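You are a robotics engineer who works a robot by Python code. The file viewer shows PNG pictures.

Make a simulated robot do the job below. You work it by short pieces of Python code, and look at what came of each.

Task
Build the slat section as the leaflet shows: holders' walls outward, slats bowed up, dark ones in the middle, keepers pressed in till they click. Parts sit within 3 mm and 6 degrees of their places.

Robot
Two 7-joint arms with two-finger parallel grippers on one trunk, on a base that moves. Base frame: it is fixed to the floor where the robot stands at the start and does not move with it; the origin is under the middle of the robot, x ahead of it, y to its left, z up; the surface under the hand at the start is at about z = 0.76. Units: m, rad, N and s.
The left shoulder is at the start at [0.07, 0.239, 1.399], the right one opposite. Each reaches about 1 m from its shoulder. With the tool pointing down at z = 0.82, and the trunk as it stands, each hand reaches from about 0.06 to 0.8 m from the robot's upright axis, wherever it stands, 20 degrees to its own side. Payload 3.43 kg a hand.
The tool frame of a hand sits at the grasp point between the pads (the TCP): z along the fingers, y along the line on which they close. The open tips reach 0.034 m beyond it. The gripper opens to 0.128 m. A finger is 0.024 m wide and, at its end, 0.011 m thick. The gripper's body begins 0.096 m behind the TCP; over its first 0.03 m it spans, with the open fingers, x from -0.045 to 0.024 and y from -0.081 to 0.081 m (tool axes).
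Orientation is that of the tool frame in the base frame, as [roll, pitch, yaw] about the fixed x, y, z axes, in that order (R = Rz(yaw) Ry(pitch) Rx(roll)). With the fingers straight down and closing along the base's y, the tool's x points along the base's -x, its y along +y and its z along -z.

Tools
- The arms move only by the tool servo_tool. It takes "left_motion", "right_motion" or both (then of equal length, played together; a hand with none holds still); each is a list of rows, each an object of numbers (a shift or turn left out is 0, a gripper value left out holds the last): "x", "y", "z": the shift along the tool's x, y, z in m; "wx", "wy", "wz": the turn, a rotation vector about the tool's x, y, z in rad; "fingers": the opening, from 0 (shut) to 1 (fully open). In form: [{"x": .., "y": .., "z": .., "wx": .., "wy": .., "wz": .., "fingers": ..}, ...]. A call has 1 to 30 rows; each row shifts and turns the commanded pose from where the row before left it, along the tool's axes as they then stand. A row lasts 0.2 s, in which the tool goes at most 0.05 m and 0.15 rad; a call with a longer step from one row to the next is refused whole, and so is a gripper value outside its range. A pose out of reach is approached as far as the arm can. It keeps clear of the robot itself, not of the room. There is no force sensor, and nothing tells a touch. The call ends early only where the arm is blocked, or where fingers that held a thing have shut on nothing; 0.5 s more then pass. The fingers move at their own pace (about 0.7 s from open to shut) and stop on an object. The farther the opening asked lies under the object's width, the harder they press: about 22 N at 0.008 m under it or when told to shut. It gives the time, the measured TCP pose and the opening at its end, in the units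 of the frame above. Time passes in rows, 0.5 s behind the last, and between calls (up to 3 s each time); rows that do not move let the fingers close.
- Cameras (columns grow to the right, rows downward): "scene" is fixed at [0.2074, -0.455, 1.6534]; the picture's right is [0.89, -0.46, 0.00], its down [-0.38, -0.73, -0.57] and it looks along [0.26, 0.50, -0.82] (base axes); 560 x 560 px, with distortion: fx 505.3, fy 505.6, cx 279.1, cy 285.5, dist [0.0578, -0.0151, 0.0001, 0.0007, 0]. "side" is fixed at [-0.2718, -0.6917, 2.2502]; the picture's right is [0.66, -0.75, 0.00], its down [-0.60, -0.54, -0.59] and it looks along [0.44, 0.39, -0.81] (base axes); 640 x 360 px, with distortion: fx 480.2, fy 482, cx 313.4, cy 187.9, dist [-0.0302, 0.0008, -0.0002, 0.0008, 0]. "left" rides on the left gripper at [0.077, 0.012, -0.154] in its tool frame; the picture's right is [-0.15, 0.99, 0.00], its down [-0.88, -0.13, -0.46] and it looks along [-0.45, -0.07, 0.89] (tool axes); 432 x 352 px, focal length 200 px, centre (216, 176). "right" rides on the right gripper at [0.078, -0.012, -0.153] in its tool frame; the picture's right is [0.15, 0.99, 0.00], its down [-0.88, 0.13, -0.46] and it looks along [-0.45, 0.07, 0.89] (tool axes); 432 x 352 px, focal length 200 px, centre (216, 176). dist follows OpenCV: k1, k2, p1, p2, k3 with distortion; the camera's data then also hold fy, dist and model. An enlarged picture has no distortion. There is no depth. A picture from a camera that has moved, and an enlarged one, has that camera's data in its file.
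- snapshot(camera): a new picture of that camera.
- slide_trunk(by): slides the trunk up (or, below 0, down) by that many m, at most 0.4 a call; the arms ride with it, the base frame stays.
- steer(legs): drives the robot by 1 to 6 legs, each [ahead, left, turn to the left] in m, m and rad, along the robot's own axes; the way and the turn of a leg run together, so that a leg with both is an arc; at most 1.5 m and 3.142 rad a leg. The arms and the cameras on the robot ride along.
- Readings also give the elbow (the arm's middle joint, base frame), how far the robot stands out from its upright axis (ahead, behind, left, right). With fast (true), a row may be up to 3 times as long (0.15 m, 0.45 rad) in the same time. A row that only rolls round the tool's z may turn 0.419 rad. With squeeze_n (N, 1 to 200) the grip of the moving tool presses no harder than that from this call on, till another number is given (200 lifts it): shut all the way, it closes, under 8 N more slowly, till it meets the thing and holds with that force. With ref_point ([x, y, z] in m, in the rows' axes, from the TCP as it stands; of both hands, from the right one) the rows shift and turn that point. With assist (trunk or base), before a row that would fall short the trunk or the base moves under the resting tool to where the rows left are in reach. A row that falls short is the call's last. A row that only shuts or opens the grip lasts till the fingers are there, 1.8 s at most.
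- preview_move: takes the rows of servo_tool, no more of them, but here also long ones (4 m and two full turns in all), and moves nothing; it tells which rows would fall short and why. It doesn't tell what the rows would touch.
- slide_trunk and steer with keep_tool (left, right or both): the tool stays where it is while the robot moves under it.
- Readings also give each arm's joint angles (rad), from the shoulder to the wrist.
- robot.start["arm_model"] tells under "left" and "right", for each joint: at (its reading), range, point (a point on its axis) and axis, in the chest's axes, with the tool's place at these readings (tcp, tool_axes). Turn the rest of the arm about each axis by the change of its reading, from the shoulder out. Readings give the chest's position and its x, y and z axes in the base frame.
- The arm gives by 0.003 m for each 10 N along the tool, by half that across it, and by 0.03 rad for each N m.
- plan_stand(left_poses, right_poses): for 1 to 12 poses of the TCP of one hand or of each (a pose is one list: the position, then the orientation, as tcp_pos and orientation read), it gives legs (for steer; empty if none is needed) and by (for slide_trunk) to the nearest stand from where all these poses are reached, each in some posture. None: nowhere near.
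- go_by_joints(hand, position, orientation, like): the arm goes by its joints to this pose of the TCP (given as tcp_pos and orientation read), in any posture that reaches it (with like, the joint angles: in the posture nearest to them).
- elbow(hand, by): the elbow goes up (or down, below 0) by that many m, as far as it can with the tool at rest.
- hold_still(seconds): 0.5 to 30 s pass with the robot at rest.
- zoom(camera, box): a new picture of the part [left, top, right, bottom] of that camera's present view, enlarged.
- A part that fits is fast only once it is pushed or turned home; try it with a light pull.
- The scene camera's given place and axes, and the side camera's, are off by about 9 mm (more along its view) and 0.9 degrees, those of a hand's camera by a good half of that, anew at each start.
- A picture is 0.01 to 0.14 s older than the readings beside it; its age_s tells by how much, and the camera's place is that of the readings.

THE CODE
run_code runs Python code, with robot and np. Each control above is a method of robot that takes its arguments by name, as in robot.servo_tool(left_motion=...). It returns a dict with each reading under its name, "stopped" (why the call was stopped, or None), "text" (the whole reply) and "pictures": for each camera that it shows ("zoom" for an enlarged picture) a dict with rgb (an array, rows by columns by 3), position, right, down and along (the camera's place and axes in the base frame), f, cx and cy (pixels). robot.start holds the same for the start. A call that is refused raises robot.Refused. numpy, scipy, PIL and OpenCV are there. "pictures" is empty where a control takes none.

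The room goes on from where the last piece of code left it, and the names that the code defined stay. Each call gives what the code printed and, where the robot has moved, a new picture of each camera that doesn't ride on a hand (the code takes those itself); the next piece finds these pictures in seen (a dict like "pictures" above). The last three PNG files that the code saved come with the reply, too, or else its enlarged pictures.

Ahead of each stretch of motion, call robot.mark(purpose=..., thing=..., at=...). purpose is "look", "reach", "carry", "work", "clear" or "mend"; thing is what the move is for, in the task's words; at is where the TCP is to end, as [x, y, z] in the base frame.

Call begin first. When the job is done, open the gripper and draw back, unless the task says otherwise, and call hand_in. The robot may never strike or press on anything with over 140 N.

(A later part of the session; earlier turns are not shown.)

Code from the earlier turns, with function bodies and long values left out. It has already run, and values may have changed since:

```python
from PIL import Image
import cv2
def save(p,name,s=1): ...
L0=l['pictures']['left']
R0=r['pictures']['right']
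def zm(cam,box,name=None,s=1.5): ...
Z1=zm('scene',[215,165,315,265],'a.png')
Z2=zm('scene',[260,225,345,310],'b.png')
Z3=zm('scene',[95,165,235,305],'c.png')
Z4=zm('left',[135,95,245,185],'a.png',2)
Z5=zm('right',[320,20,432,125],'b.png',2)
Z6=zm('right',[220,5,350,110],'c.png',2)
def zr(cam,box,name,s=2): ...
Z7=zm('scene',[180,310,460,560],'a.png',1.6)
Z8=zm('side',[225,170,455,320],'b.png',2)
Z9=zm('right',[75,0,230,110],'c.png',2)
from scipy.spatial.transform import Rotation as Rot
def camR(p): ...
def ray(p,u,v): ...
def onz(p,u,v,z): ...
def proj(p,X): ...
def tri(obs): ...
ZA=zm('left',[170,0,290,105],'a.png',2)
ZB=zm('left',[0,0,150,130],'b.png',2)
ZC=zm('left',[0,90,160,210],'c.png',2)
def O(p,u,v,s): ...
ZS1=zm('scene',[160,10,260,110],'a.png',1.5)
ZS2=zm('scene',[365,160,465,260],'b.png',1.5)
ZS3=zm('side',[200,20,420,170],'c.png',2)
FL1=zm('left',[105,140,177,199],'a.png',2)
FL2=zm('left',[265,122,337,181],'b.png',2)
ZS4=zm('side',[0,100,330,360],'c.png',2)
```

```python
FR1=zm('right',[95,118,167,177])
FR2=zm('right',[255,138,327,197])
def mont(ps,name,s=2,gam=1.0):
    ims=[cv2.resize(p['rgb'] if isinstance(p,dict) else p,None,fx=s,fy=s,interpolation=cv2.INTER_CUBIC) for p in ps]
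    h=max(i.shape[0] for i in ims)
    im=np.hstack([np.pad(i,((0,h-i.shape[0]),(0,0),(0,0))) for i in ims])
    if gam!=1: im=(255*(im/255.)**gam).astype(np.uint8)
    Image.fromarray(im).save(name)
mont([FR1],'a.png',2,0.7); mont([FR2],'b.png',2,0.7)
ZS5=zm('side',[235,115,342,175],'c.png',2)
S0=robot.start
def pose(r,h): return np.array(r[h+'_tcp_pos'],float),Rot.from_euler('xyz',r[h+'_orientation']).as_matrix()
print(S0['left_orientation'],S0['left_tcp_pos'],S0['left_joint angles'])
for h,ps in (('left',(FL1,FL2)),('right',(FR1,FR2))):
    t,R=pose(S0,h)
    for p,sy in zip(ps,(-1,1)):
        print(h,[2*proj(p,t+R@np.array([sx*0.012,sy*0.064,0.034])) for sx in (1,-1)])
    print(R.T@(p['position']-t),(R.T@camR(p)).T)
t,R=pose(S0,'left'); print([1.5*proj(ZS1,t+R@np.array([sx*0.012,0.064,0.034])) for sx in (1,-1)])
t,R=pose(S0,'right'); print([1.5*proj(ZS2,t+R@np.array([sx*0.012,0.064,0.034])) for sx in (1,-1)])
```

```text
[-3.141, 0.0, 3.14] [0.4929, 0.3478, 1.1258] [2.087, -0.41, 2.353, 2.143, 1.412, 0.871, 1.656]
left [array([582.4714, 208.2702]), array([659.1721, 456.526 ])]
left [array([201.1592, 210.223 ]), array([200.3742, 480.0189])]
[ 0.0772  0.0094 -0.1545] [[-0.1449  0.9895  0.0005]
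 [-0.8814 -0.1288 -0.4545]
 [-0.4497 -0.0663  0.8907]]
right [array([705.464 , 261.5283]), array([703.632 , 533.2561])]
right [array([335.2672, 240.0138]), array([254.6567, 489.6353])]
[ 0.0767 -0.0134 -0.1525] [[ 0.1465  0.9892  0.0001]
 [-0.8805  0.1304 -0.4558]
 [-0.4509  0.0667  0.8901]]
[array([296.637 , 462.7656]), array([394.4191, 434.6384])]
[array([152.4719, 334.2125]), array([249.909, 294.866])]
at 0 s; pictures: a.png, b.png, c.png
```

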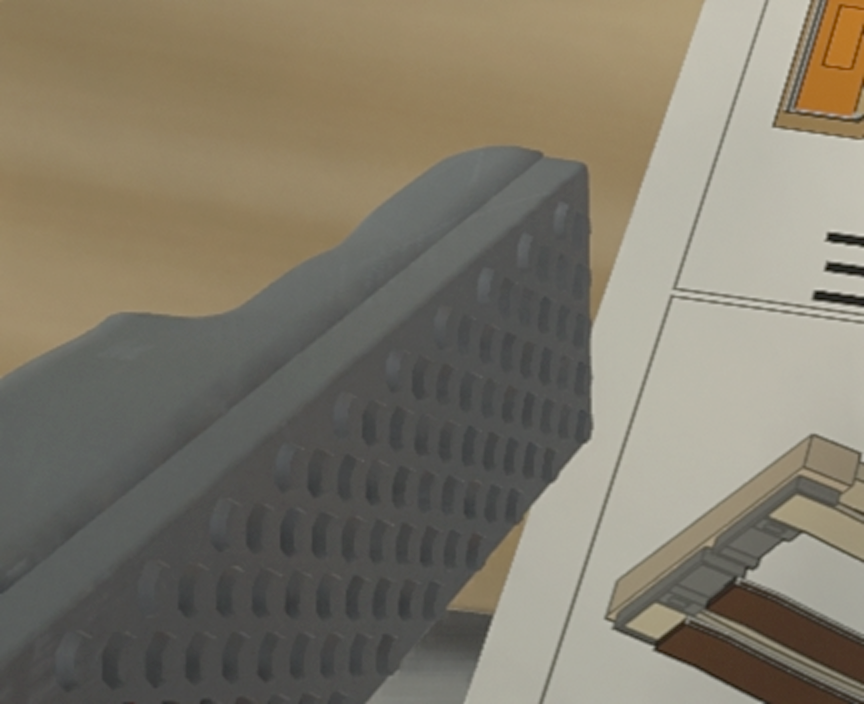

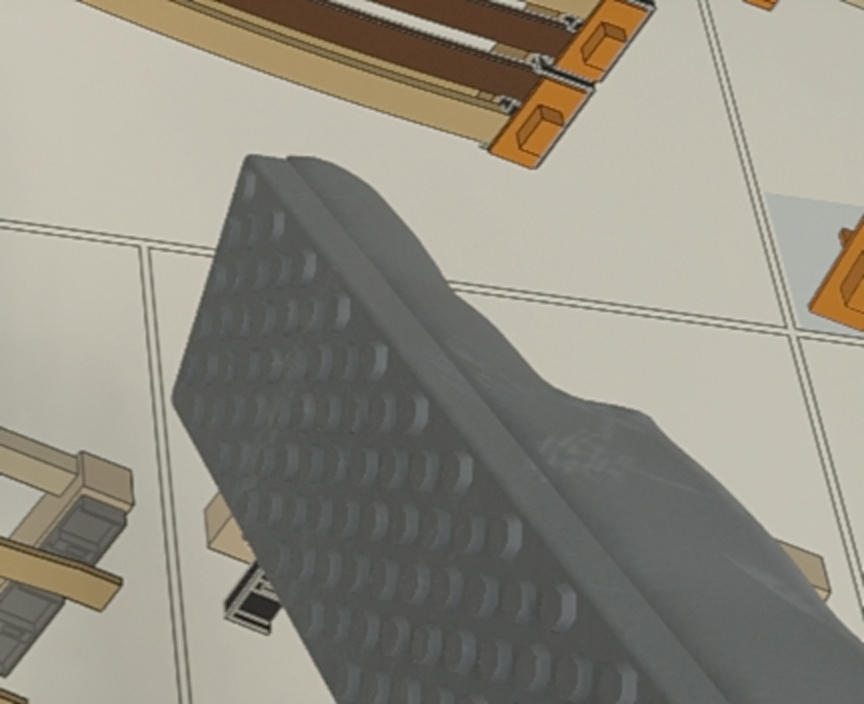

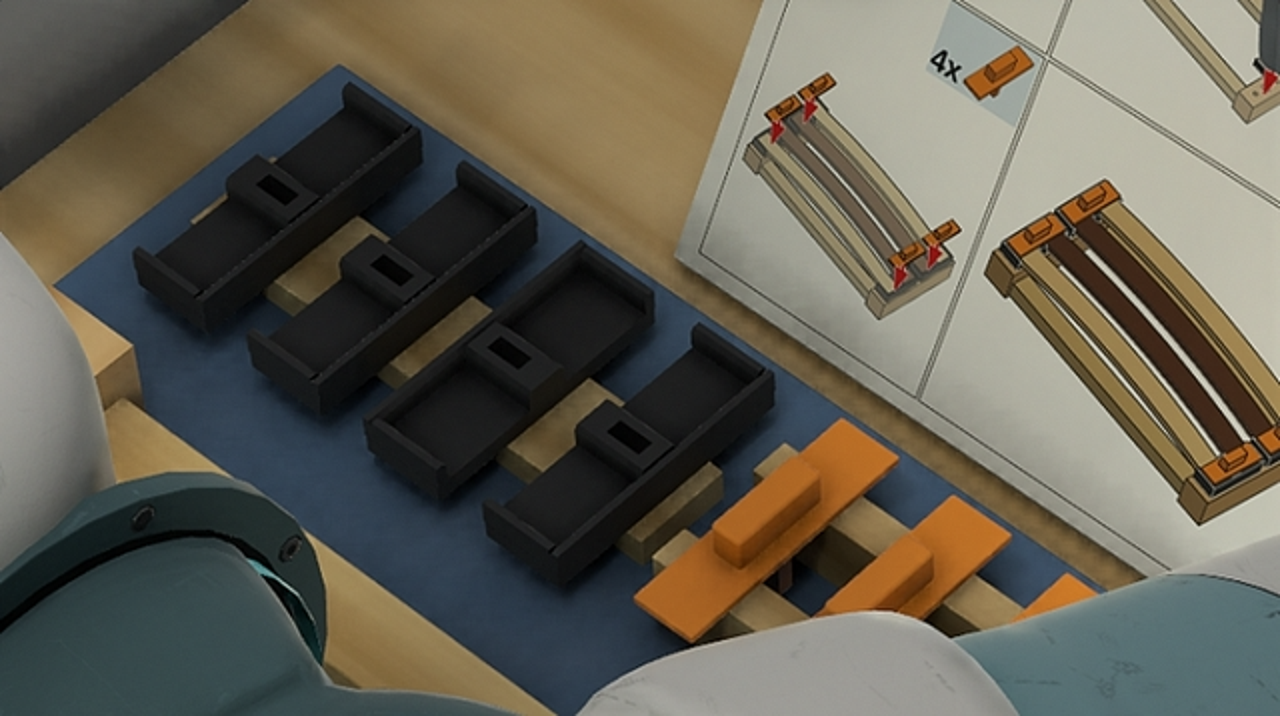

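```python
print(L0['position'],FL1['position'],ZA['position'],R0['position'],FR1['position'])
print(robot.snapshot(camera='left').keys())
print(robot.preview_move(left_motion=[{'z':0.1}]))
from scipy.optimize import least_squares
for p in (Z1,Z2,Z3,Z7,ZS1,ZS2): p['cam']='scene'
for p in (Z8,ZS3,ZS4,ZS5): p['cam']='side'
for p in (L0,Z4,ZA,ZB,ZC,FL1,FL2): p['cam']='left'
for p in (R0,Z5,Z6,Z9,FR1,FR2): p['cam']='right'
OBS=[]
def ob(name,p,u,v,s,sig=1.0): OBS.append((name,p,(u+0.5)/s,(v+0.5)/s,sig))
for n,a,b in [('L2',(340,315),(281,105)),('L3',(469,265),(310,320)),('L4',(548,235),(326,440)),('L5',(625,206),(341,553))]:
    ob(n,Z3,*a,1.5); ob(n,ZA,*b,2)
for n,a,b,c,d in [('H1',(249,168),(692,301),None,(277,189)),('H2',(337,293),(520,325),(717,415),(392,269)),('H3',(429,423),(350,350),(535,383),(509,351)),('H4',(526,558),(182,375),(350,350),(629,436))]:
    ob(n,Z1,*a,1.5); ob(n,Z4,*b,2); ob(n,ZS5,*d,2)
    if c: ob(n,Z5,*c,2)
ob('mFL',Z1,405,58,1.5,2);ob('mFL',Z4,856,462,2,2);ob('mFL',ZS5,339,64,2,2)
ob('mFR',Z7,855,408,1.6);ob('mFR',Z9,58,391,2);ob('mFR',Z8,937,220,2);ob('mFR',ZC,20,554,2)
ob('mNR',Z7,191,800,1.6);ob('mNR',Z8,581,610,2)
for n,a,b,c,d in [('K1a',(82,293),(713,225),(820,197),(634,596)),('K1b',(137,377),(657,234),(724,178),(691,639)),('K1c',(480,120),None,(668,614),(840,418)),('K1d',(538,201),None,(582,599),(898,458)),
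   ('K2a',(189,452),(607,241),(637,160),None),('K2c',(592,273),(683,445),(506,586),(951,494)),('K2d',(655,357),(632,451),(418,571),(1011,535))]:
    ob(n,Z2,*a,1.5,2); ob(n,Z6,*c,2)
    if b: ob(n,ZC,*b,2)
    if d: ob(n,ZS5,*d,2,2)
for n,b,c in [('K4a',(399,274),(257,84)),('K4b',(347,283),(155,65)),('K4c',(492,471),(168,528)),('K4d',(444,477),(78,513))]:
    ob(n,ZC,*b,2); ob(n,Z6,*c,2)
KNOWN={}
for h in ('left','right'):
    t,R=pose(S0,h)
    for sx in (1,-1):
        for sy in (1,-1): KNOWN[f'{h}{sx}{sy}']=t+R@np.array([sx*0.0117,sy*0.064,0.034])
ob('left1-1',FL1,554,177,2,2);ob('left-1-1',FL1,627,420,2,2);ob('left11',FL2,172,175,2,2);ob('left-11',FL2,173,436,2,2)
ob('right1-1',FR1,587,164,2,2);ob('right-1-1',FR1,591,438,2,2);ob('right11',FR2,247,153,2,2);ob('right-11',FR2,171,401,2,2)
ob('left11',ZS1,250,476,1.5,2);ob('left-11',ZS1,344,447,1.5,2);ob('right11',ZS2,118,322,1.5,2);ob('right-11',ZS2,213,283,1.5,2)
ob('left11',ZS3,237,281,2);ob('left-11',ZS3,258,265,2);ob('right11',ZS3,794,486,2);ob('right-11',ZS3,814,470,2)
CAL={c:np.zeros(6) for c in ('scene','side','left','right')}
def cor(p,c=None):
    c=CAL[p['cam']] if c is None else c
    R=camR(p); R2=R@Rot.from_rotvec(c[:3]).as_matrix()
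    q=dict(p); q.update(position=np.array(p['position'])+R@c[3:6],right=R2[:,0],down=R2[:,1],along=R2[:,2]); return q
names=sorted({o[0] for o in OBS if o[0] not in KNOWN})
X0=np.array([tri([(o[1],o[2],o[3]) for o in OBS if o[0]==n])[0] for n in names])
cams=list(CAL)
def res(x):
    C={c:x[6*i:6*i+6] for i,c in enumerate(cams)}; P=dict(zip(names,x[24:].reshape(-1,3))); P.update(KNOWN); r=[]
    for n,p,u,v,s in OBS: r+=list((proj(cor(p,C[p['cam']]),P[n])-[u,v])/s)
    for c in cams:
        k=1 if c in('scene','side') else .55
        r+=list(C[c][:3]/(0.01*k))+list(C[c][3:]/(0.007*k))
    r+=[(P['L2'][2]-P['L5'][2])/.0003,(P['H1'][2]-P['H4'][2])/.0003,(P['mFL'][2]-P['mFR'][2])/.0003,(P['mNR'][2]-P['mFR'][2])/.0003,(P['K1a'][2]-P['K4d'][2])/.0003]
    return np.array(r)
s=least_squares(res,np.r_[np.zeros(24),X0.ravel()],x_scale=0.001)
for i,c in enumerate(cams): CAL[c]=s.x[6*i:6*i+6]; print(c,CAL[c])
PT=dict(zip(names,s.x[24:].reshape(-1,3)))
for n in names: print(n,PT[n])
print(np.sqrt(np.mean(s.fun**2)),[(OBS[i][0],OBS[i][1]['cam'],s.fun[2*i:2*i+2].round(1)) for i in range(len(OBS)) if np.abs(s.fun[2*i:2*i+2]).max()>1.3])
```

```text
[0.4157 0.3574 1.2803] [0.4157 0.3574 1.2803] [0.4157 0.3574 1.2803] [ 0.5844 -0.071   1.2083] [ 0.5844 -0.071   1.2083]
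dict_keys(['stopped', 'text', 'taken', 'pictures'])
{'stopped': None, 'text': 'every row is in reach', 'every row is in reach': '', 'pictures': {}}
scene [-0.0048  0.0051  0.0168 -0.0008 -0.0042 -0.0039]
side [-0.0126 -0.0069  0.0025 -0.0009  0.0001 -0.0073]
left [-0.0026  0.002   0.0022  0.002   0.0026  0.0001]
right [-0.0072  0.012   0.0006  0.0057  0.0059  0.003 ]
H1 [0.551  0.3583 0.7982]
H2 [0.5509 0.3033 0.798 ]
H3 [0.551  0.2485 0.7978]
H4 [0.551  0.1934 0.7982]
K1a [0.5012 0.1441 0.8016]
K1b [0.5011 0.1184 0.8013]
K1c [0.6012 0.1442 0.8018]
K1d [0.6011 0.1185 0.8013]
K2a [0.501  0.0952 0.8016]
K2c [0.6008 0.095  0.8026]
K2d [0.6008 0.0691 0.8024]
K4a [ 0.5009 -0.003   0.8019]
K4b [ 0.5012 -0.0284  0.8017]
K4c [ 0.6008 -0.0032  0.8029]
K4d [ 0.6008 -0.0286  0.8016]
L2 [0.3202 0.3583 0.8072]
L3 [0.372  0.3584 0.8074]
L4 [0.4039 0.3583 0.8075]
L5 [0.4359 0.3583 0.8072]
mFL [0.6256 0.4079 0.7654]
mFR [ 0.6249 -0.3112  0.7654]
mNR [ 0.2074 -0.312   0.7654]
0.42700191844435054 []
at 0 s; pictures: scene, side
```

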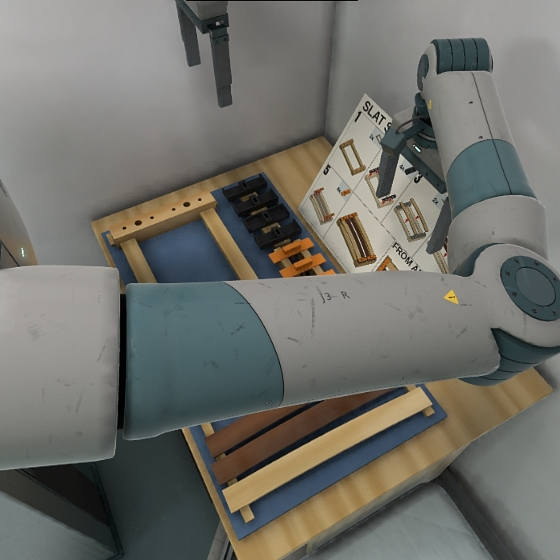

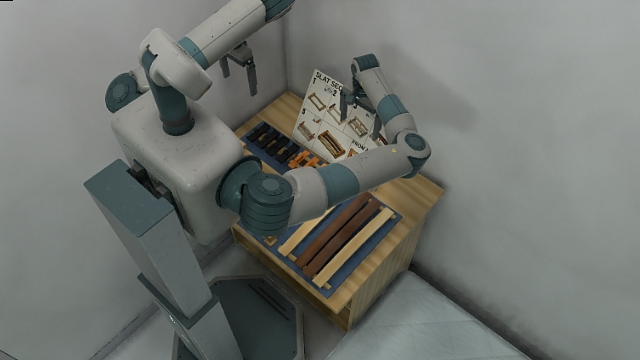

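```python
def T(*a): return tri([(cor(p),(u+.5)/s,(v+.5)/s) for p,u,v,s in a])
def Zp(p,u,v,s,z): return onz(cor(p),(u+.5)/s,(v+.5)/s,z)
print('right rail'); 
for uv in [(35,51),(91,163),(142,268),(218,422),(261,509),(301,590)]: print(Zp(ZB,*uv,2,.8073))
print('left rail'); 
for uv in [(176,378),(258,346),(81,372),(115,447),(677,149),(720,213)]: print(Zp(Z3,*uv,1.5,.8073))
print('hole dia',np.linalg.norm(Zp(ZA,296,320,2,.8073)-Zp(ZA,324,320,2,.8073)),np.linalg.norm(Zp(ZA,301,440,2,.8073)-Zp(ZA,352,440,2,.8073)))
print('cross bar top',T((Z3,627,284,1.5),(ZA,271,521,2)),T((Z3,705,255,1.5),(ZA,289,631,2)))
print('table left edge',Zp(ZA,611,20,2,.762),Zp(ZA,639,690,2,.762),'corner',Zp(ZS3,537,338,2,.762))
print('skirting floor',Zp(ZS4,350,716,2,0),Zp(ZS4,515,575,2,0))
ZL=zm('scene',[280,80,480,280]); ZL['cam']='scene'
print('leaflet top-left',T((ZL,358,58,1.5),(ZS3,665,234,2)),'bottom-left',T((ZL,76,541,1.5),(ZS3,552,555,2)))
# wall corner line
def planeof(p,a,b,s):
    o,d1=ray(cor(p),a[0]/s,a[1]/s);o,d2=ray(cor(p),b[0]/s,b[1]/s);n=np.cross(d1,d2);return n/np.linalg.norm(n),o
n1,o1=planeof(ZL,(207,0),(189,230),1.5);n2,o2=planeof(ZS3,(517,0),(535,335),2)
for z in (0.8,1.0,1.2): print('wall corner',np.linalg.solve([n1,n2,[0,0,1]],[n1@o1,n2@o2,z]))
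print('keeper rib',T((Z2,218,218,1.5),(Z6,769,322,2)),T((Z2,243,261,1.5),(Z6,722,316,2)),T((Z2,381,153,1.5),(Z6,714,497,2)),T((Z2,404,191,1.5),(Z6,668,492,2)))
print('rib base',Zp(Z2,245,294,1.5,.8017),Zp(Z2,403,224,1.5,.8017))
print('tongue tip',T((Z2,315,349,1.5),(Z6,624,398,2)),T((Z2,334,341,1.5),(Z6,622,421,2)))
print('slat corners')
print(T((Z7,807,372,1.6),(Z8,897,202,2),(Z9,101,344,2)),T((Z7,770,316,1.6),(Z8,860,175,2),(Z9,221,366,2)))
print(T((Z7,167,715,1.6),(Z8,544,558,2)),T((Z7,136,645,1.6),(Z8,506,526,2)))
mont([Z1],'a.png',2,0.5); mont([Z5],'b.png',2.5,0.5); mont([ZS5],'c.png',2,0.5)
```

```text
right rail
[ 0.2561 -0.0109  0.8073]
[ 0.288  -0.0107  0.8073]
[ 0.3202 -0.011   0.8073]
[ 0.3721 -0.0111  0.8073]
[ 0.4042 -0.0111  0.8073]
[ 0.4361 -0.0111  0.8073]
left rail
[0.256  0.3583 0.8073]
[0.2878 0.3585 0.8073]
[0.2262 0.378  0.8073]
[0.2259 0.3374 0.8073]
[0.4657 0.3764 0.8073]
[0.4662 0.3372 0.8073]
hole dia 0.008375145288355302 0.01580186011982375
cross bar top (array([0.4243, 0.3367, 0.7899]), [0.0004, 0.0004]) (array([0.4578, 0.3372, 0.7885]), [0.0002, 0.0002])
table left edge [0.3056 0.4601 0.762 ] [0.499  0.4597 0.762 ] corner [0.8291 0.4546 0.762 ]
skirting floor [-0.469   0.4546  0.    ] [-0.1291  0.4436  0.    ]
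leaflet top-left (array([0.7919, 0.2602, 1.0212]), [0.0, 0.0]) bottom-left (array([0.6424, 0.2598, 0.7606]), [0.0009, 0.0009])
wall corner [0.856  0.4845 0.8   ]
wall corner [0.8445 0.4698 1.    ]
wall corner [0.8331 0.4552 1.2   ]
keeper rib (array([0.5309, 0.1353, 0.8181]), [0.0009, 0.0009]) (array([0.5311, 0.1244, 0.8153]), [0.0009, 0.0009]) (array([0.5712, 0.1372, 0.8161]), [0.0006, 0.0006]) (array([0.5716, 0.1265, 0.8135]), [0.0002, 0.0002])
rib base [0.5321 0.1266 0.8017] [0.5718 0.1269 0.8017]
tongue tip (array([0.5485, 0.1234, 0.7749]), [0.0004, 0.0004]) (array([0.5542, 0.1255, 0.7724]), [0.0002, 0.0002])
slat corners
(array([ 0.6068, -0.2846,  0.7843]), [0.0006, 0.0006, 0.0001]) (array([ 0.6086, -0.2477,  0.783 ]), [0.0008, 0.0006, 0.0014])
(array([ 0.2137, -0.2737,  0.7821]), [0.0003, 0.0003]) (array([ 0.2144, -0.2368,  0.7807]), [0.0009, 0.0009])
at 0 s; pictures: a.png, b.png, c.png
```

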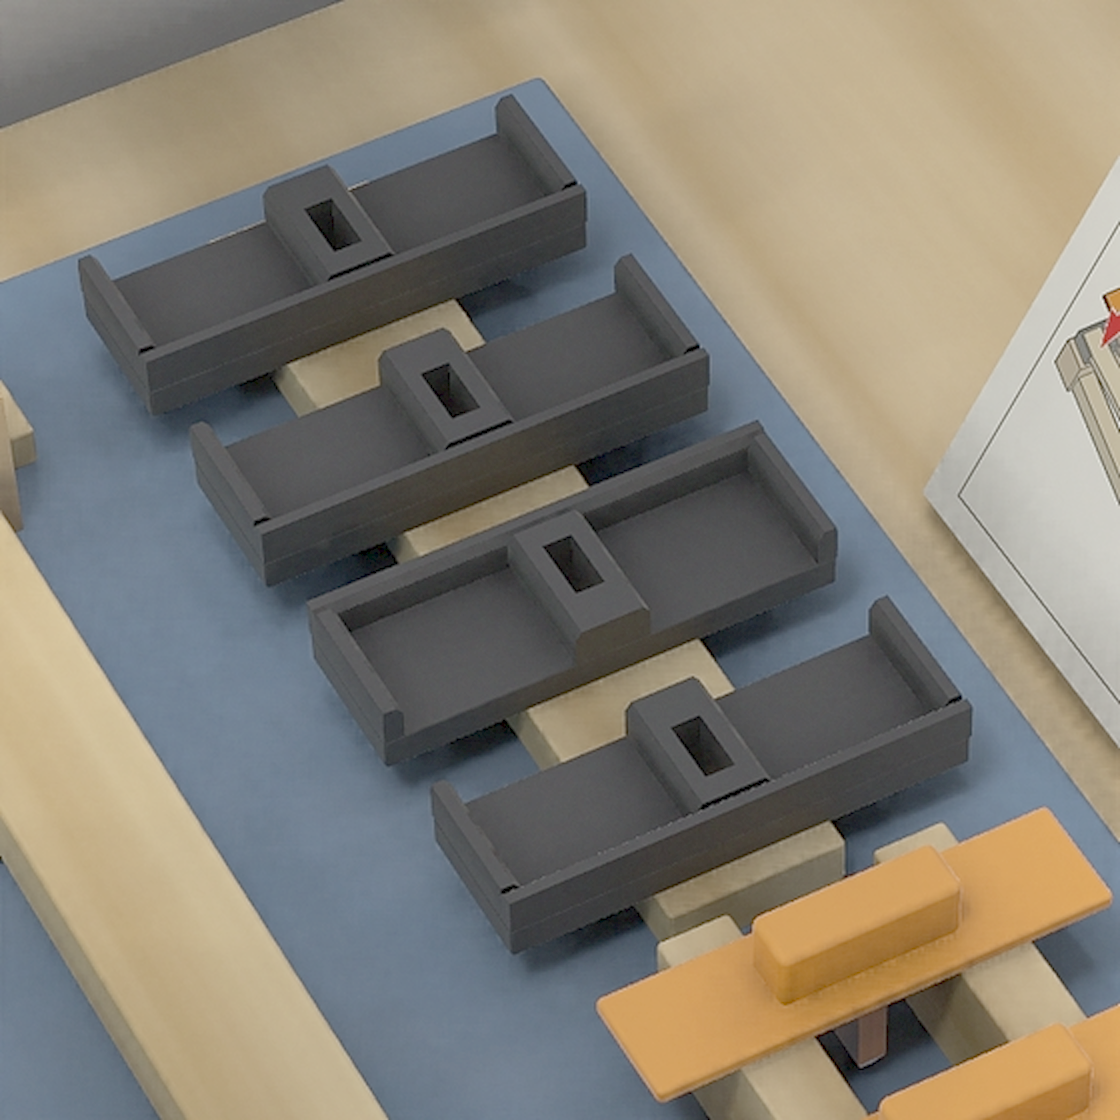

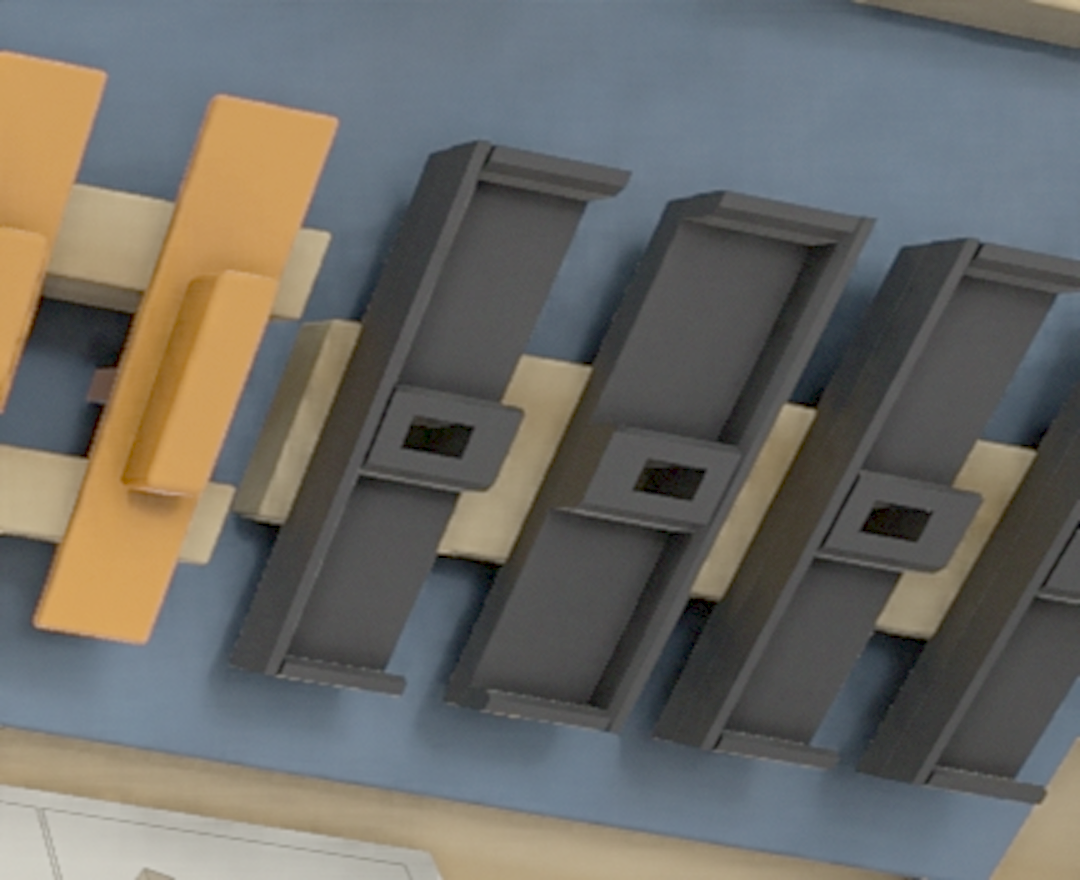

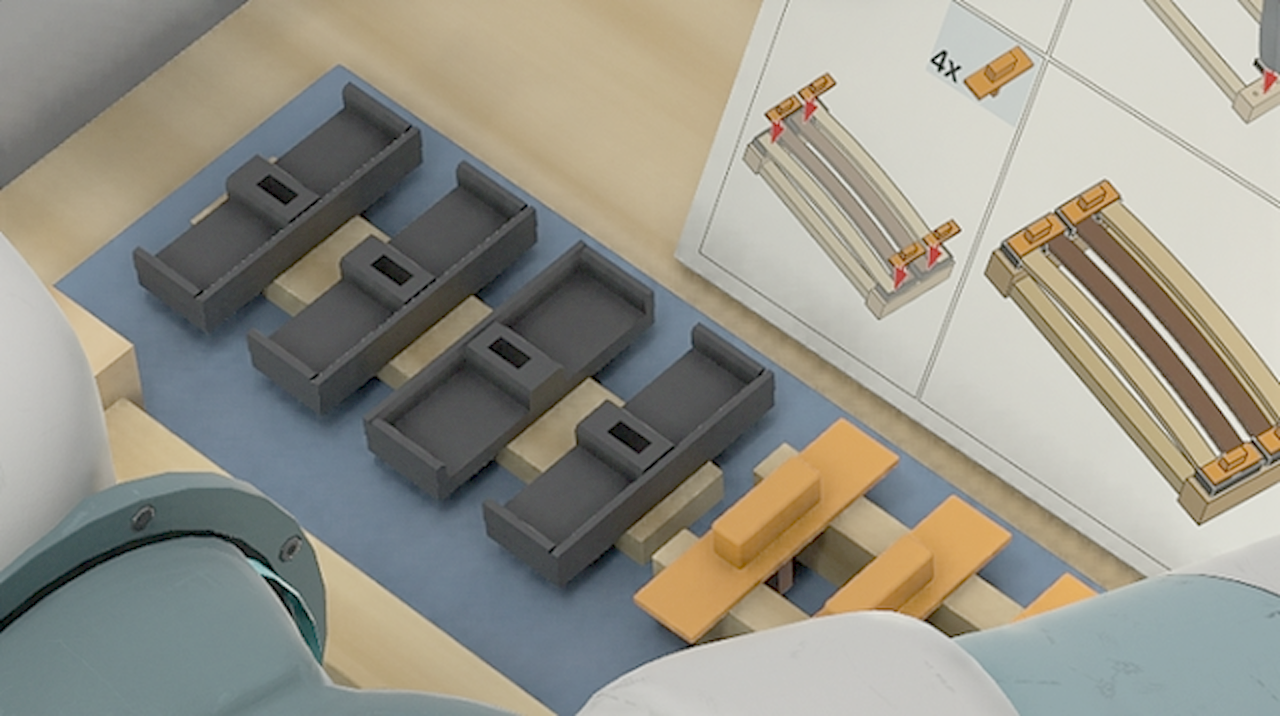

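```python
zt=.798
print('H4 top: wall outer corners',Zp(Z1,511,905,2,zt),Zp(Z1,972,706,2,zt),'open side',Zp(Z1,430,787,2,zt),Zp(Z1,887,595,2,zt))
print('H4 slot',[Zp(Z1,*uv,2,zt) for uv in [(670,727),(699,715),(734,765),(703,777)]])
print('H4 post',[Zp(Z1,*uv,2,zt) for uv in [(633,701),(694,676),(768,779),(703,806)]])
print('H3 top',[Zp(Z1,*uv,2,zt) for uv in [(306,602),(758,420),(836,530),(384,716)]])
print('H3 slot',[Zp(Z1,*uv,2,zt) for uv in [(542,545),(571,533),(604,581),(575,593)]])
print('H1 top',[Zp(Z1,*uv,2,zt) for uv in [(78,259),(511,93),(586,191),(146,364)]])
print('H2 top',[Zp(Z1,*uv,2,zt) for uv in [(190,427),(632,254),(709,355),(262,536)]])
def below(p,u,v,s,X):
    o,d=ray(cor(p),(u+.5)/s,(v+.5)/s); t=np.dot(X[:2]-o[:2],d[:2])/np.dot(d[:2],d[:2]); return o+t*d
print('H4 bottom',below(Z1,514,953,2,Zp(Z1,511,905,2,zt)),below(Z1,969,763,2,Zp(Z1,972,706,2,zt)),'floor',below(Z1,970,737,2,Zp(Z1,972,706,2,zt)))
print('H3 bottom',below(Z1,388,766,2,Zp(Z1,384,716,2,zt)),below(Z1,834,581,2,Zp(Z1,836,530,2,zt)))
print('H3 floor',[Zp(Z1,*uv,2,.7885) for uv in [(403,735),(572,662),(648,630),(818,562),(748,470)]])
print('slat 4 edge',[Zp(Z7,*uv,1.6,.783) for uv in [(167,715),(480,533),(807,372)]])
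mont([Z8],'a.png',2,0.7)
ZS6=zm('side',[265,215,372,305]); ZS6['cam']='side'; mont([ZS6],'b.png',2,0.7)
ZS7=zm('scene',[185,405,305,525]); ZS7['cam']='scene'; mont([ZS7],'c.png',1.5,0.7)
```

```text
H4 top: wall outer corners [0.4992 0.1757 0.798 ] [0.6031 0.1764 0.798 ] open side [0.4989 0.2099 0.798 ] [0.6028 0.2102 0.798 ]
H4 slot [array([0.5477, 0.2007, 0.798 ]), array([0.5543, 0.2006, 0.798 ]), array([0.5542, 0.1859, 0.798 ]), array([0.5473, 0.1861, 0.798 ])]
H4 post [array([0.5445, 0.2102, 0.798 ]), array([0.5583, 0.2101, 0.798 ]), array([0.5583, 0.1795, 0.798 ]), array([0.5438, 0.1796, 0.798 ])]
H3 top [array([0.4989, 0.2653, 0.798 ]), array([0.6032, 0.2651, 0.798 ]), array([0.6024, 0.2306, 0.798 ]), array([0.4992, 0.2307, 0.798 ])]
H3 slot [array([0.5479, 0.256 , 0.798 ]), array([0.5546, 0.256 , 0.798 ]), array([0.5544, 0.2412, 0.798 ]), array([0.5477, 0.2412, 0.798 ])]
H1 top [array([0.4994, 0.3755, 0.798 ]), array([0.6029, 0.3757, 0.798 ]), array([0.6032, 0.3414, 0.798 ]), array([0.4989, 0.3408, 0.798 ])]
H2 top [array([0.4992, 0.3202, 0.798 ]), array([0.6029, 0.3201, 0.798 ]), array([0.6032, 0.2863, 0.798 ]), array([0.499 , 0.2857, 0.798 ])]
H4 bottom [0.4992 0.1757 0.783 ] [0.6031 0.1765 0.7805] floor [0.603  0.1765 0.7885]
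H3 bottom [0.4992 0.2307 0.7826] [0.6022 0.2308 0.7826]
H3 floor [array([0.5035, 0.2319, 0.7885]), array([0.5423, 0.2327, 0.7885]), array([0.5598, 0.2328, 0.7885]), array([0.5992, 0.2323, 0.7885]), array([0.5989, 0.2617, 0.7885])]
slat 4 edge [array([ 0.2138, -0.2742,  0.783 ]), array([ 0.3987, -0.2728,  0.783 ]), array([ 0.607 , -0.2848,  0.783 ])]
at 0 s; pictures: a.png, b.png, c.png
```

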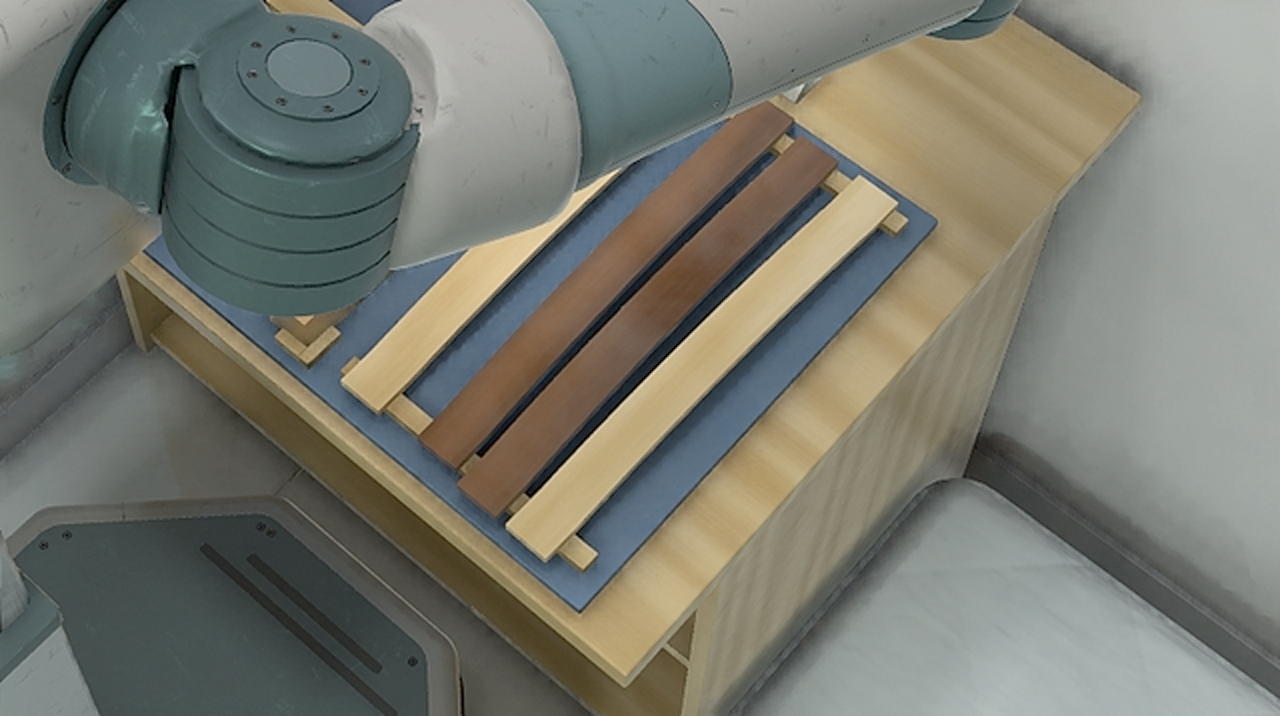

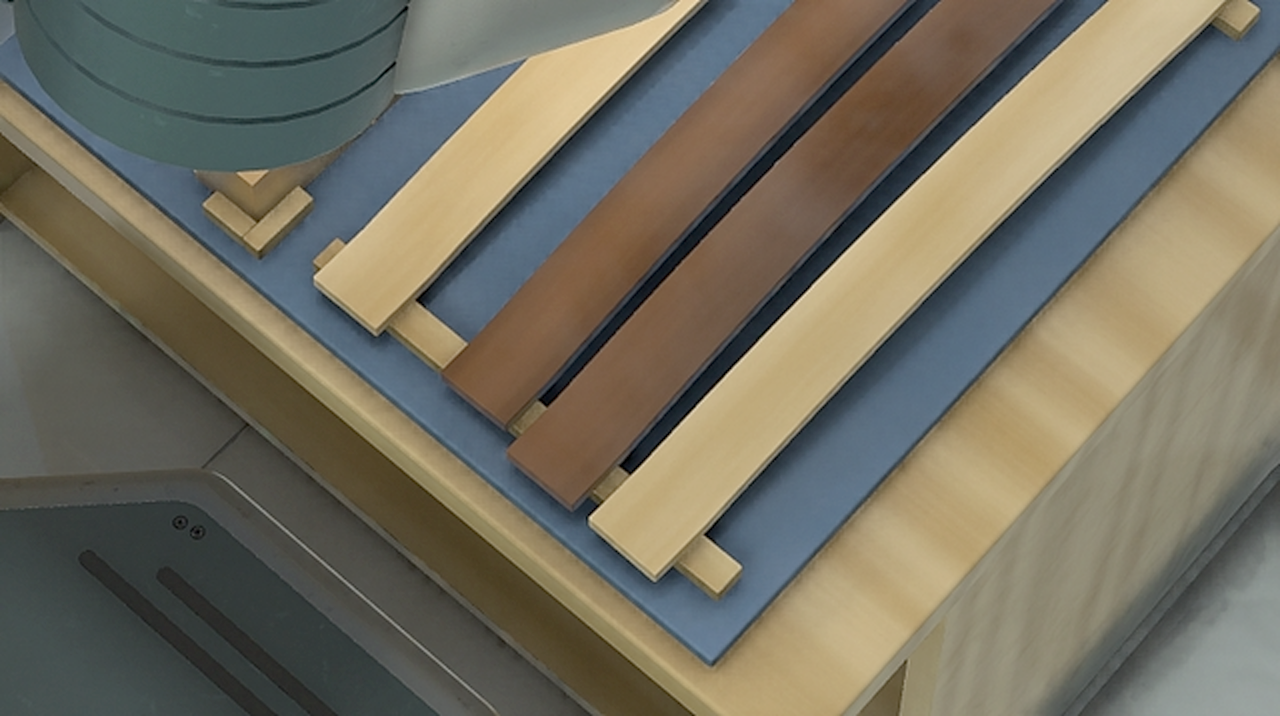

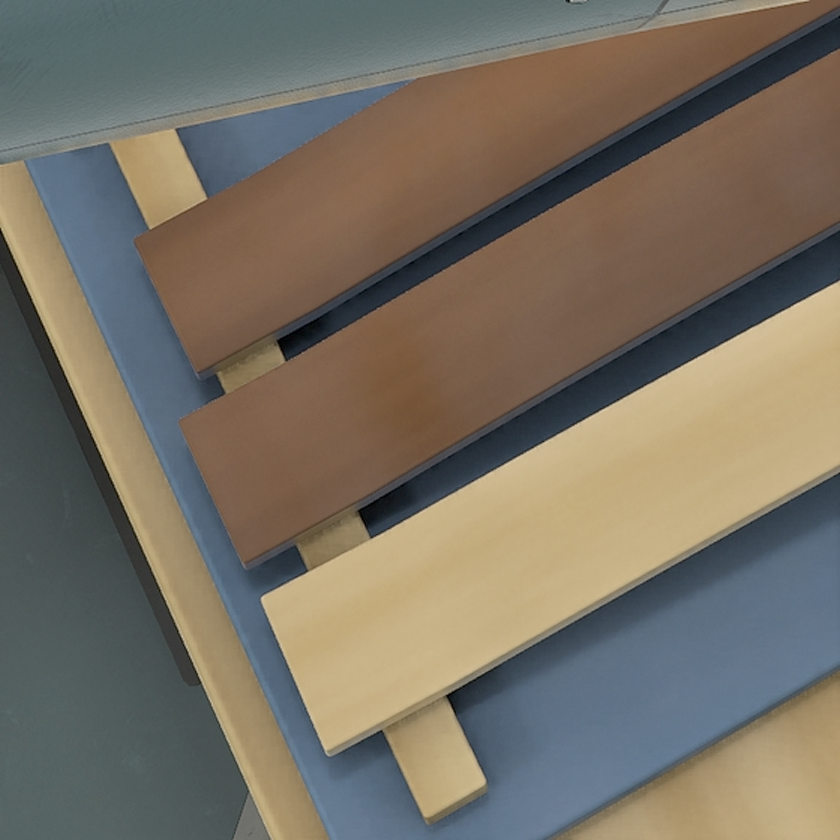

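```python
AM=S0['arm_model']; LAST=dict(S0)
def fk(h,q,r=None):
    r=r or LAST
    m=AM[h]; R=np.eye(3); t=np.zeros(3); pts=[];axs=[]
    for i in range(7):
        a=np.array(m['axis'][i]);a/=np.linalg.norm(a);p=np.array(m['point'][i])
        pts.append(R@p+t);axs.append(R@a)
        Ri=Rot.from_rotvec(a*(q[i]-m['at'][i])).as_matrix(); t=R@(p-Ri@p)+t; R=R@Ri
    C=np.array(r['chest axes']).T; c=np.array(r['chest position'])
    return C@(R@np.array(m['tcp'])+t)+c, C@R@np.array(m['tool_axes']).T, np.array(pts)@C.T+c, np.array(axs)@C.T
def Rd(yaw=0.0):  # yaw 0 = start orientation (camera toward the robot)
    return Rot.from_euler('z',yaw).as_matrix()@np.diag([-1.,1,-1])
def simik(h,q,path):
    q=np.array(q,float); lo,hi=np.array(AM[h]['range']).T
    for p,R in path:
        for it in range(150):
            t,Rc,pts,axs=fk(h,q); e=np.r_[p-t,Rot.from_matrix(R@Rc.T).as_rotvec()]
            if np.linalg.norm(e)<1e-4: break
            e*=min(1,0.03/np.linalg.norm(e))
            J=np.vstack([np.cross(axs,t-pts).T,axs.T])
            dq=J.T@np.linalg.solve(J@J.T+1e-5*np.eye(6),e)
            bad=(q+dq<lo)|(q+dq>hi)
            if bad.any():
                J[:,bad]=0; dq=J.T@np.linalg.solve(J@J.T+1e-5*np.eye(6),e)
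            q=np.clip(q+dq,lo,hi)
        print(np.round(p,3),'q',q.round(2),'elbow',pts[3].round(3),'err',round(np.linalg.norm(e),4))
    return q
print(fk('left',S0['left_joint angles'])[0],fk('right',S0['right_joint angles'])[0])
A=np.array
simik('left',S0['left_joint angles'],[(A([.551,.2485,.87]),Rd()),(A([.551,.2485,.82]),Rd()),(A([.404,.358,.9]),Rd()),(A([.288,.358,.9]),Rd()),(A([.288,.358,.845]),Rd()),(A([.551,.193,.82]),Rd()),(A([.404,-.011,.9]),Rd()),(A([.288,-.011,.9]),Rd()),(A([.288,-.011,.845]),Rd())])
print()
simik('right',S0['right_joint angles'],[(A([.41,-.26,.87]),Rd()),(A([.41,-.08,.82]),Rd()),(A([.433,.174,.9]),Rd(np.pi/2)),(A([.259,.174,.88]),Rd(np.pi/2)),(A([.551,0,.84]),Rd()),(A([.288,-.011,.86]),Rd())])
```

```text
[0.4863 0.348  1.1294] [ 0.6558 -0.0568  1.0597]
[0.551 0.248 0.87 ] q [ 1.6  -0.4   2.57  1.66  1.65  0.59  1.86] elbow [0.471 0.089 1.385] err 0.0097
[0.551 0.248 0.82 ] q [ 1.5  -0.39  2.57  1.57  1.69  0.55  1.87] elbow [0.469 0.092 1.344] err 0.0
[0.404 0.358 0.9  ] q [ 1.56 -0.32  2.44  2.11  2.13  0.86  1.13] elbow [0.483 0.126 1.369] err 0.0
[0.288 0.358 0.9  ] q [ 1.4  -0.31  2.43  2.36  2.41  1.12  0.81] elbow [0.474 0.132 1.305] err 0.0
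[0.288 0.358 0.845] q [ 1.3  -0.3   2.47  2.23  2.48  1.07  0.83] elbow [0.464 0.135 1.264] err 0.0
[0.551 0.193 0.82 ] q [ 1.47 -0.4   2.57  1.45  1.56  0.54  2.04] elbow [0.467 0.091 1.331] err 0.03
[ 0.404 -0.011  0.9  ] q [ 1.52 -0.4   2.57  1.75  1.9   0.66  1.59] elbow [0.469 0.091 1.35 ] err 0.03
[ 0.288 -0.011  0.9  ] q [ 1.47 -0.4   2.57  2.51  2.49  1.17  0.76] elbow [0.467 0.091 1.333] err 0.03
[ 0.288 -0.011  0.845] q [ 1.33 -0.4   2.57  2.18  2.5   1.    0.92] elbow [0.453 0.091 1.275] err 0.03

[ 0.41 -0.26  0.87] q [ 0.83  0.91 -1.54  2.08 -2.25  1.33 -1.89] elbow [ 0.284 -0.557  1.206] err 0.0
[ 0.41 -0.08  0.82] q [ 0.78  0.48 -1.57  1.88 -2.35  1.45 -1.69] elbow [ 0.348 -0.407  1.119] err 0.0
[0.433 0.174 0.9  ] q [ 1.16 -0.13 -1.84  1.49 -1.97  1.35 -2.99] elbow [ 0.452 -0.152  1.223] err 0.0
[0.259 0.174 0.88 ] q [ 1.02 -0.21 -1.97  1.79 -2.16  1.45 -2.57] elbow [ 0.415 -0.121  1.173] err 0.0
[0.551 0.    0.84 ] q [ 0.99  0.22 -1.58  1.41 -2.12  1.36 -1.89] elbow [ 0.424 -0.301  1.165] err 0.0
[ 0.288 -0.011  0.86 ] q [ 0.78  0.32 -1.75  2.12 -2.42  1.63 -1.29] elbow [ 0.36  -0.341  1.1  ] err 0.0
at 0 s; pictures: none, as the robot has not moved
```

```python
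def ik_ey(h,p,R,ey,q0):
    lo,hi=np.array(AM[h]['range']).T
    def f(q):
        t,Rc,pts,axs=fk(h,q); return np.r_[p-t,0.3*Rot.from_matrix(R@Rc.T).as_rotvec(),0.02*(pts[3][1]-ey)]
    s=least_squares(f,np.clip(q0,lo+1e-3,hi-1e-3),bounds=(lo,hi)); t,Rc,pts,_=fk(h,s.x)
    return s.x,pts[3],np.linalg.norm(s.fun[:6])
for p in [(.551,.358,.82),(.551,.2485,.82),(.551,.193,.82),(.404,.358,.86),(.288,.358,.86),(.404,-.011,.86),(.288,-.011,.86)]:
    for ey in (0.1,.24,.34,.6):
        q,e,er=ik_ey('left',A(p),Rd(),ey,A([1.5,0,2.2,1.8,1.8,.8,1.6])); print(p,q.round(2),e.round(3),round(er,4))
```

```text
(0.551, 0.358, 0.82) [ 1.22 -0.4   2.02  1.52  1.92  1.    1.85] [0.446 0.1   1.248] 0.0
(0.551, 0.358, 0.82) [ 1.5  -0.17  2.57  1.52  1.62  0.56  1.72] [0.492 0.187 1.342] 0.0
(0.551, 0.358, 0.82) [ 1.5  -0.17  2.57  1.52  1.62  0.56  1.72] [0.492 0.187 1.342] 0.0001
(0.551, 0.358, 0.82) [ 1.5  -0.17  2.57  1.52  1.62  0.56  1.72] [0.492 0.187 1.342] 0.0002
(0.551, 0.2485, 0.82) [ 1.5  -0.39  2.57  1.57  1.69  0.55  1.87] [0.469 0.092 1.345] 0.0
(0.551, 0.2485, 0.82) [ 1.5  -0.39  2.57  1.57  1.69  0.55  1.87] [0.469 0.092 1.345] 0.0001
(0.551, 0.2485, 0.82) [ 1.5  -0.39  2.57  1.57  1.69  0.55  1.87] [0.469 0.092 1.345] 0.0001
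(0.551, 0.2485, 0.82) [ 1.5  -0.39  2.57  1.57  1.69  0.55  1.87] [0.469 0.093 1.344] 0.0002
(0.551, 0.193, 0.82) [ 1.48 -0.4   2.57  1.47  1.56  0.61  2.04] [0.467 0.089 1.335] 0.0342
(0.551, 0.193, 0.82) [ 1.48 -0.4   2.57  1.47  1.56  0.61  2.04] [0.467 0.089 1.335] 0.0342
(0.551, 0.193, 0.82) [ 1.48 -0.4   2.57  1.47  1.56  0.61  2.04] [0.467 0.089 1.335] 0.0342
(0.551, 0.193, 0.82) [ 1.48 -0.4   2.57  1.47  1.56  0.61  2.04] [0.467 0.089 1.335] 0.0342
(0.404, 0.358, 0.86) [ 1.39 -0.39  2.33  2.03  2.18  0.95  1.24] [0.465 0.1   1.306] 0.0
(0.404, 0.358, 0.86) [ 1.54 -0.22  2.57  2.03  2.21  0.73  1.03] [0.49  0.164 1.359] 0.0
(0.404, 0.358, 0.86) [ 1.54 -0.22  2.57  2.03  2.21  0.73  1.03] [0.49  0.164 1.359] 0.0001
(0.404, 0.358, 0.86) [ 1.54 -0.22  2.57  2.03  2.2   0.73  1.03] [0.49  0.164 1.359] 0.0003
(0.288, 0.358, 0.86) [ 1.24 -0.39  2.34  2.27  2.44  1.18  0.95] [0.446 0.1   1.247] 0.0
(0.288, 0.358, 0.86) [ 1.4  -0.2   2.57  2.27  2.49  1.    0.7 ] [0.482 0.171 1.3  ] 0.0001
(0.288, 0.358, 0.86) [ 1.4  -0.2   2.57  2.27  2.49  1.    0.7 ] [0.482 0.171 1.3  ] 0.0001
(0.288, 0.358, 0.86) [ 1.4  -0.2   2.57  2.27  2.49  1.    0.7 ] [0.482 0.171 1.3  ] 0.0003
(0.404, -0.011, 0.86) [ 1.39 -0.4   2.57  1.48  1.64  0.97  1.94] [0.459 0.089 1.3  ] 0.2299
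(0.404, -0.011, 0.86) [ 1.39 -0.4   2.57  1.48  1.64  0.97  1.94] [0.459 0.089 1.3  ] 0.2299
(0.404, -0.011, 0.86) [ 1.39 -0.4   2.57  1.48  1.64  0.97  1.94] [0.459 0.089 1.3  ] 0.2299
(0.404, -0.011, 0.86) [ 1.39 -0.4   2.57  1.48  1.64  0.97  1.94] [0.459 0.089 1.3  ] 0.2299
(0.288, -0.011, 0.86) [ 1.31 -0.4   2.57  2.15  2.23  1.32  1.06] [0.451 0.089 1.271] 0.2498
(0.288, -0.011, 0.86) [ 1.31 -0.4   2.57  2.15  2.23  1.32  1.06] [0.451 0.089 1.271] 0.2498
(0.288, -0.011, 0.86) [ 1.31 -0.4   2.57  2.15  2.23  1.32  1.06] [0.451 0.089 1.271] 0.2498
(0.288, -0.011, 0.86) [ 1.31 -0.4   2.57  2.15  2.23  1.32  1.06] [0.451 0.089 1.271] 0.2498
at 0 s; pictures: none, as the robot has not moved
```

```python
def ik_q3(h,p,R,q3,q0,r=None):
    lo,hi=np.array(AM[h]['range']).T; idx=[0,1,3,4,5,6]
    def full(x): q=np.zeros(7); q[idx]=x; q[2]=q3; return q
    def f(x):
        t,Rc,pts,axs=fk(h,full(x),r); return np.r_[p-t,0.3*Rot.from_matrix(R@Rc.T).as_rotvec()]
    def jac(x):
        t,Rc,pts,axs=fk(h,full(x),r); return -np.vstack([np.cross(axs,t-pts).T,0.3*axs.T])[:,idx]
    s=least_squares(f,np.clip(q0,lo+1e-3,hi-1e-3)[idx],jac,bounds=(lo[idx],hi[idx]),max_nfev=40); q=full(s.x)
    return q,fk(h,q,r)[2][3],np.linalg.norm(s.fun)
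rng=np.random.default_rng(0)
def sweep(h,p,R,r=None,q3s=(-2.55,-2.2,-1.8,-1.4,-1,-.5,0,.5,1,1.5,2,2.5),n=5):
    lo,hi=np.array(AM[h]['range']).T; print(h,p)
    for q3 in q3s:
        got=[]
        for k in range(n):
            q0=A([rng.uniform(-.3,1.6),rng.uniform(-.3,.8),q3,1.7,[-2,2][k%2],[1,1,-1,-1,1][k%5]*1.2,rng.uniform(-2.5,2.5)])
            q,e,er=ik_q3(h,A(p),R,q3,q0,r)
            if er<1e-3 and not any(np.linalg.norm(e-g)<.01 for g in got): got.append(e); print('   ',q.round(2),e.round(3))
import time;t0=time.time()
for p in [(.551,.358,.82),(.551,.193,.82),(.288,.358,.85),(.288,-.011,.85)]: sweep('left',p,Rd())
print(time.time()-t0)
```

```text
left (0.551, 0.358, 0.82)
    [ 1.49  0.63 -2.55  1.52 -1.61  0.54 -2.2 ] [0.422 0.479 1.345]
    [ 1.33  0.77 -2.2   1.52 -1.77  0.77 -2.25] [0.382 0.518 1.301]
    [ 1.09  0.84 -1.8   1.52 -1.91  0.99 -2.32] [0.341 0.538 1.25 ]
    [ 0.85  0.85 -1.4   1.52 -2.04  1.18 -2.41] [0.304 0.539 1.199]
    [ 0.61  0.78 -1.    1.52 -2.2   1.36 -2.53] [0.269 0.522 1.144]
    [ 0.38  0.59 -0.5   1.52  0.68 -1.61  0.38] [0.23  0.464 1.07 ]
    [ 0.28  0.25  0.    1.52  0.25 -1.8  -0.01] [0.216 0.346 1.01 ]
    [ 0.38 -0.12  0.5   1.52  2.86  1.79  2.64] [0.253 0.205 1.012]
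    [ 0.61 -0.36  1.    1.52 -0.69 -1.59 -0.87] [0.319 0.113 1.073]
    [ 1.47 -0.2   2.5   1.52 -1.48 -0.62 -1.41] [0.488 0.172 1.332]
left (0.551, 0.193, 0.82)
    [ 1.5   0.32 -2.55  1.56 -1.69  0.57 -1.8 ] [0.478 0.359 1.341]
    [ 1.33  0.49 -2.2   1.56 -1.85  0.84 -1.89] [0.444 0.417 1.286]
    [ 1.09  0.58 -1.8   1.56 -2.01  1.1  -2.01] [0.4   0.448 1.22 ]
    [ 0.85  0.58 -1.4   1.56 -2.17  1.33 -2.14] [0.354 0.449 1.155]
    [ 0.61  0.51 -1.    1.56  0.77 -1.54  0.82] [0.306 0.423 1.091]
    [ 0.37  0.27 -0.5   1.56 -2.73  1.76 -2.65] [0.248 0.339 1.021]
    [ 0.28 -0.1   0.    1.56 -0.1  -1.84  0.  ] [0.218 0.197 0.998]
left (0.288, 0.358, 0.85)
    [ 1.37  1.03 -2.55  2.24 -2.59  0.87 -1.46] [0.296 0.597 1.325]
    [ 1.12  1.15 -2.2   2.24 -2.51  0.98 -1.68] [0.241 0.62  1.295]
    [ 0.8   1.21 -1.8   2.24 -2.47  1.08 -1.83] [0.195 0.629 1.266]
    [ 0.47  1.21 -1.4   2.24 -2.45  1.17 -1.95] [0.156 0.629 1.239]
    [ 0.15  1.16 -1.    2.24 -2.45  1.28 -2.08] [0.115 0.622 1.208]
    [-0.2   0.98 -0.5   2.24 -2.47  1.47 -2.32] [0.046 0.587 1.146]
    [-0.37  0.5   0.    2.24  0.48 -1.8   0.31] [-0.035  0.447  1.037]
    [-0.2  -0.13  0.5   2.24 -0.02 -2.   -0.52] [0.011 0.199 0.976]
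    [ 1.33 -0.27  2.5   2.24 -0.66 -1.05 -2.35] [0.47  0.146 1.276]
left (0.288, -0.011, 0.85)
    [ 1.46 -0.21 -2.55  2.06 -2.27  0.84 -0.54] [0.479 0.133 1.325]
    [ 1.17  0.09 -2.2   2.06 -2.27  1.24 -0.92] [0.457 0.253 1.214]
    [ 0.82  0.25 -1.8   2.06 -2.41  1.59 -1.25] [0.372 0.316 1.104]
    [ 0.45  0.26 -1.4   2.06 -2.63  1.84 -1.61] [0.26  0.32  1.023]
    [ 0.1   0.13 -1.    2.06  0.17 -2.    1.07] [0.129 0.266 0.975]
    [-0.31 -0.32 -0.5   2.06 -0.44 -1.89  0.27] [-0.025  0.091  1.007]
1.5708918571472168
at 0 s; pictures: none, as the robot has not moved
```

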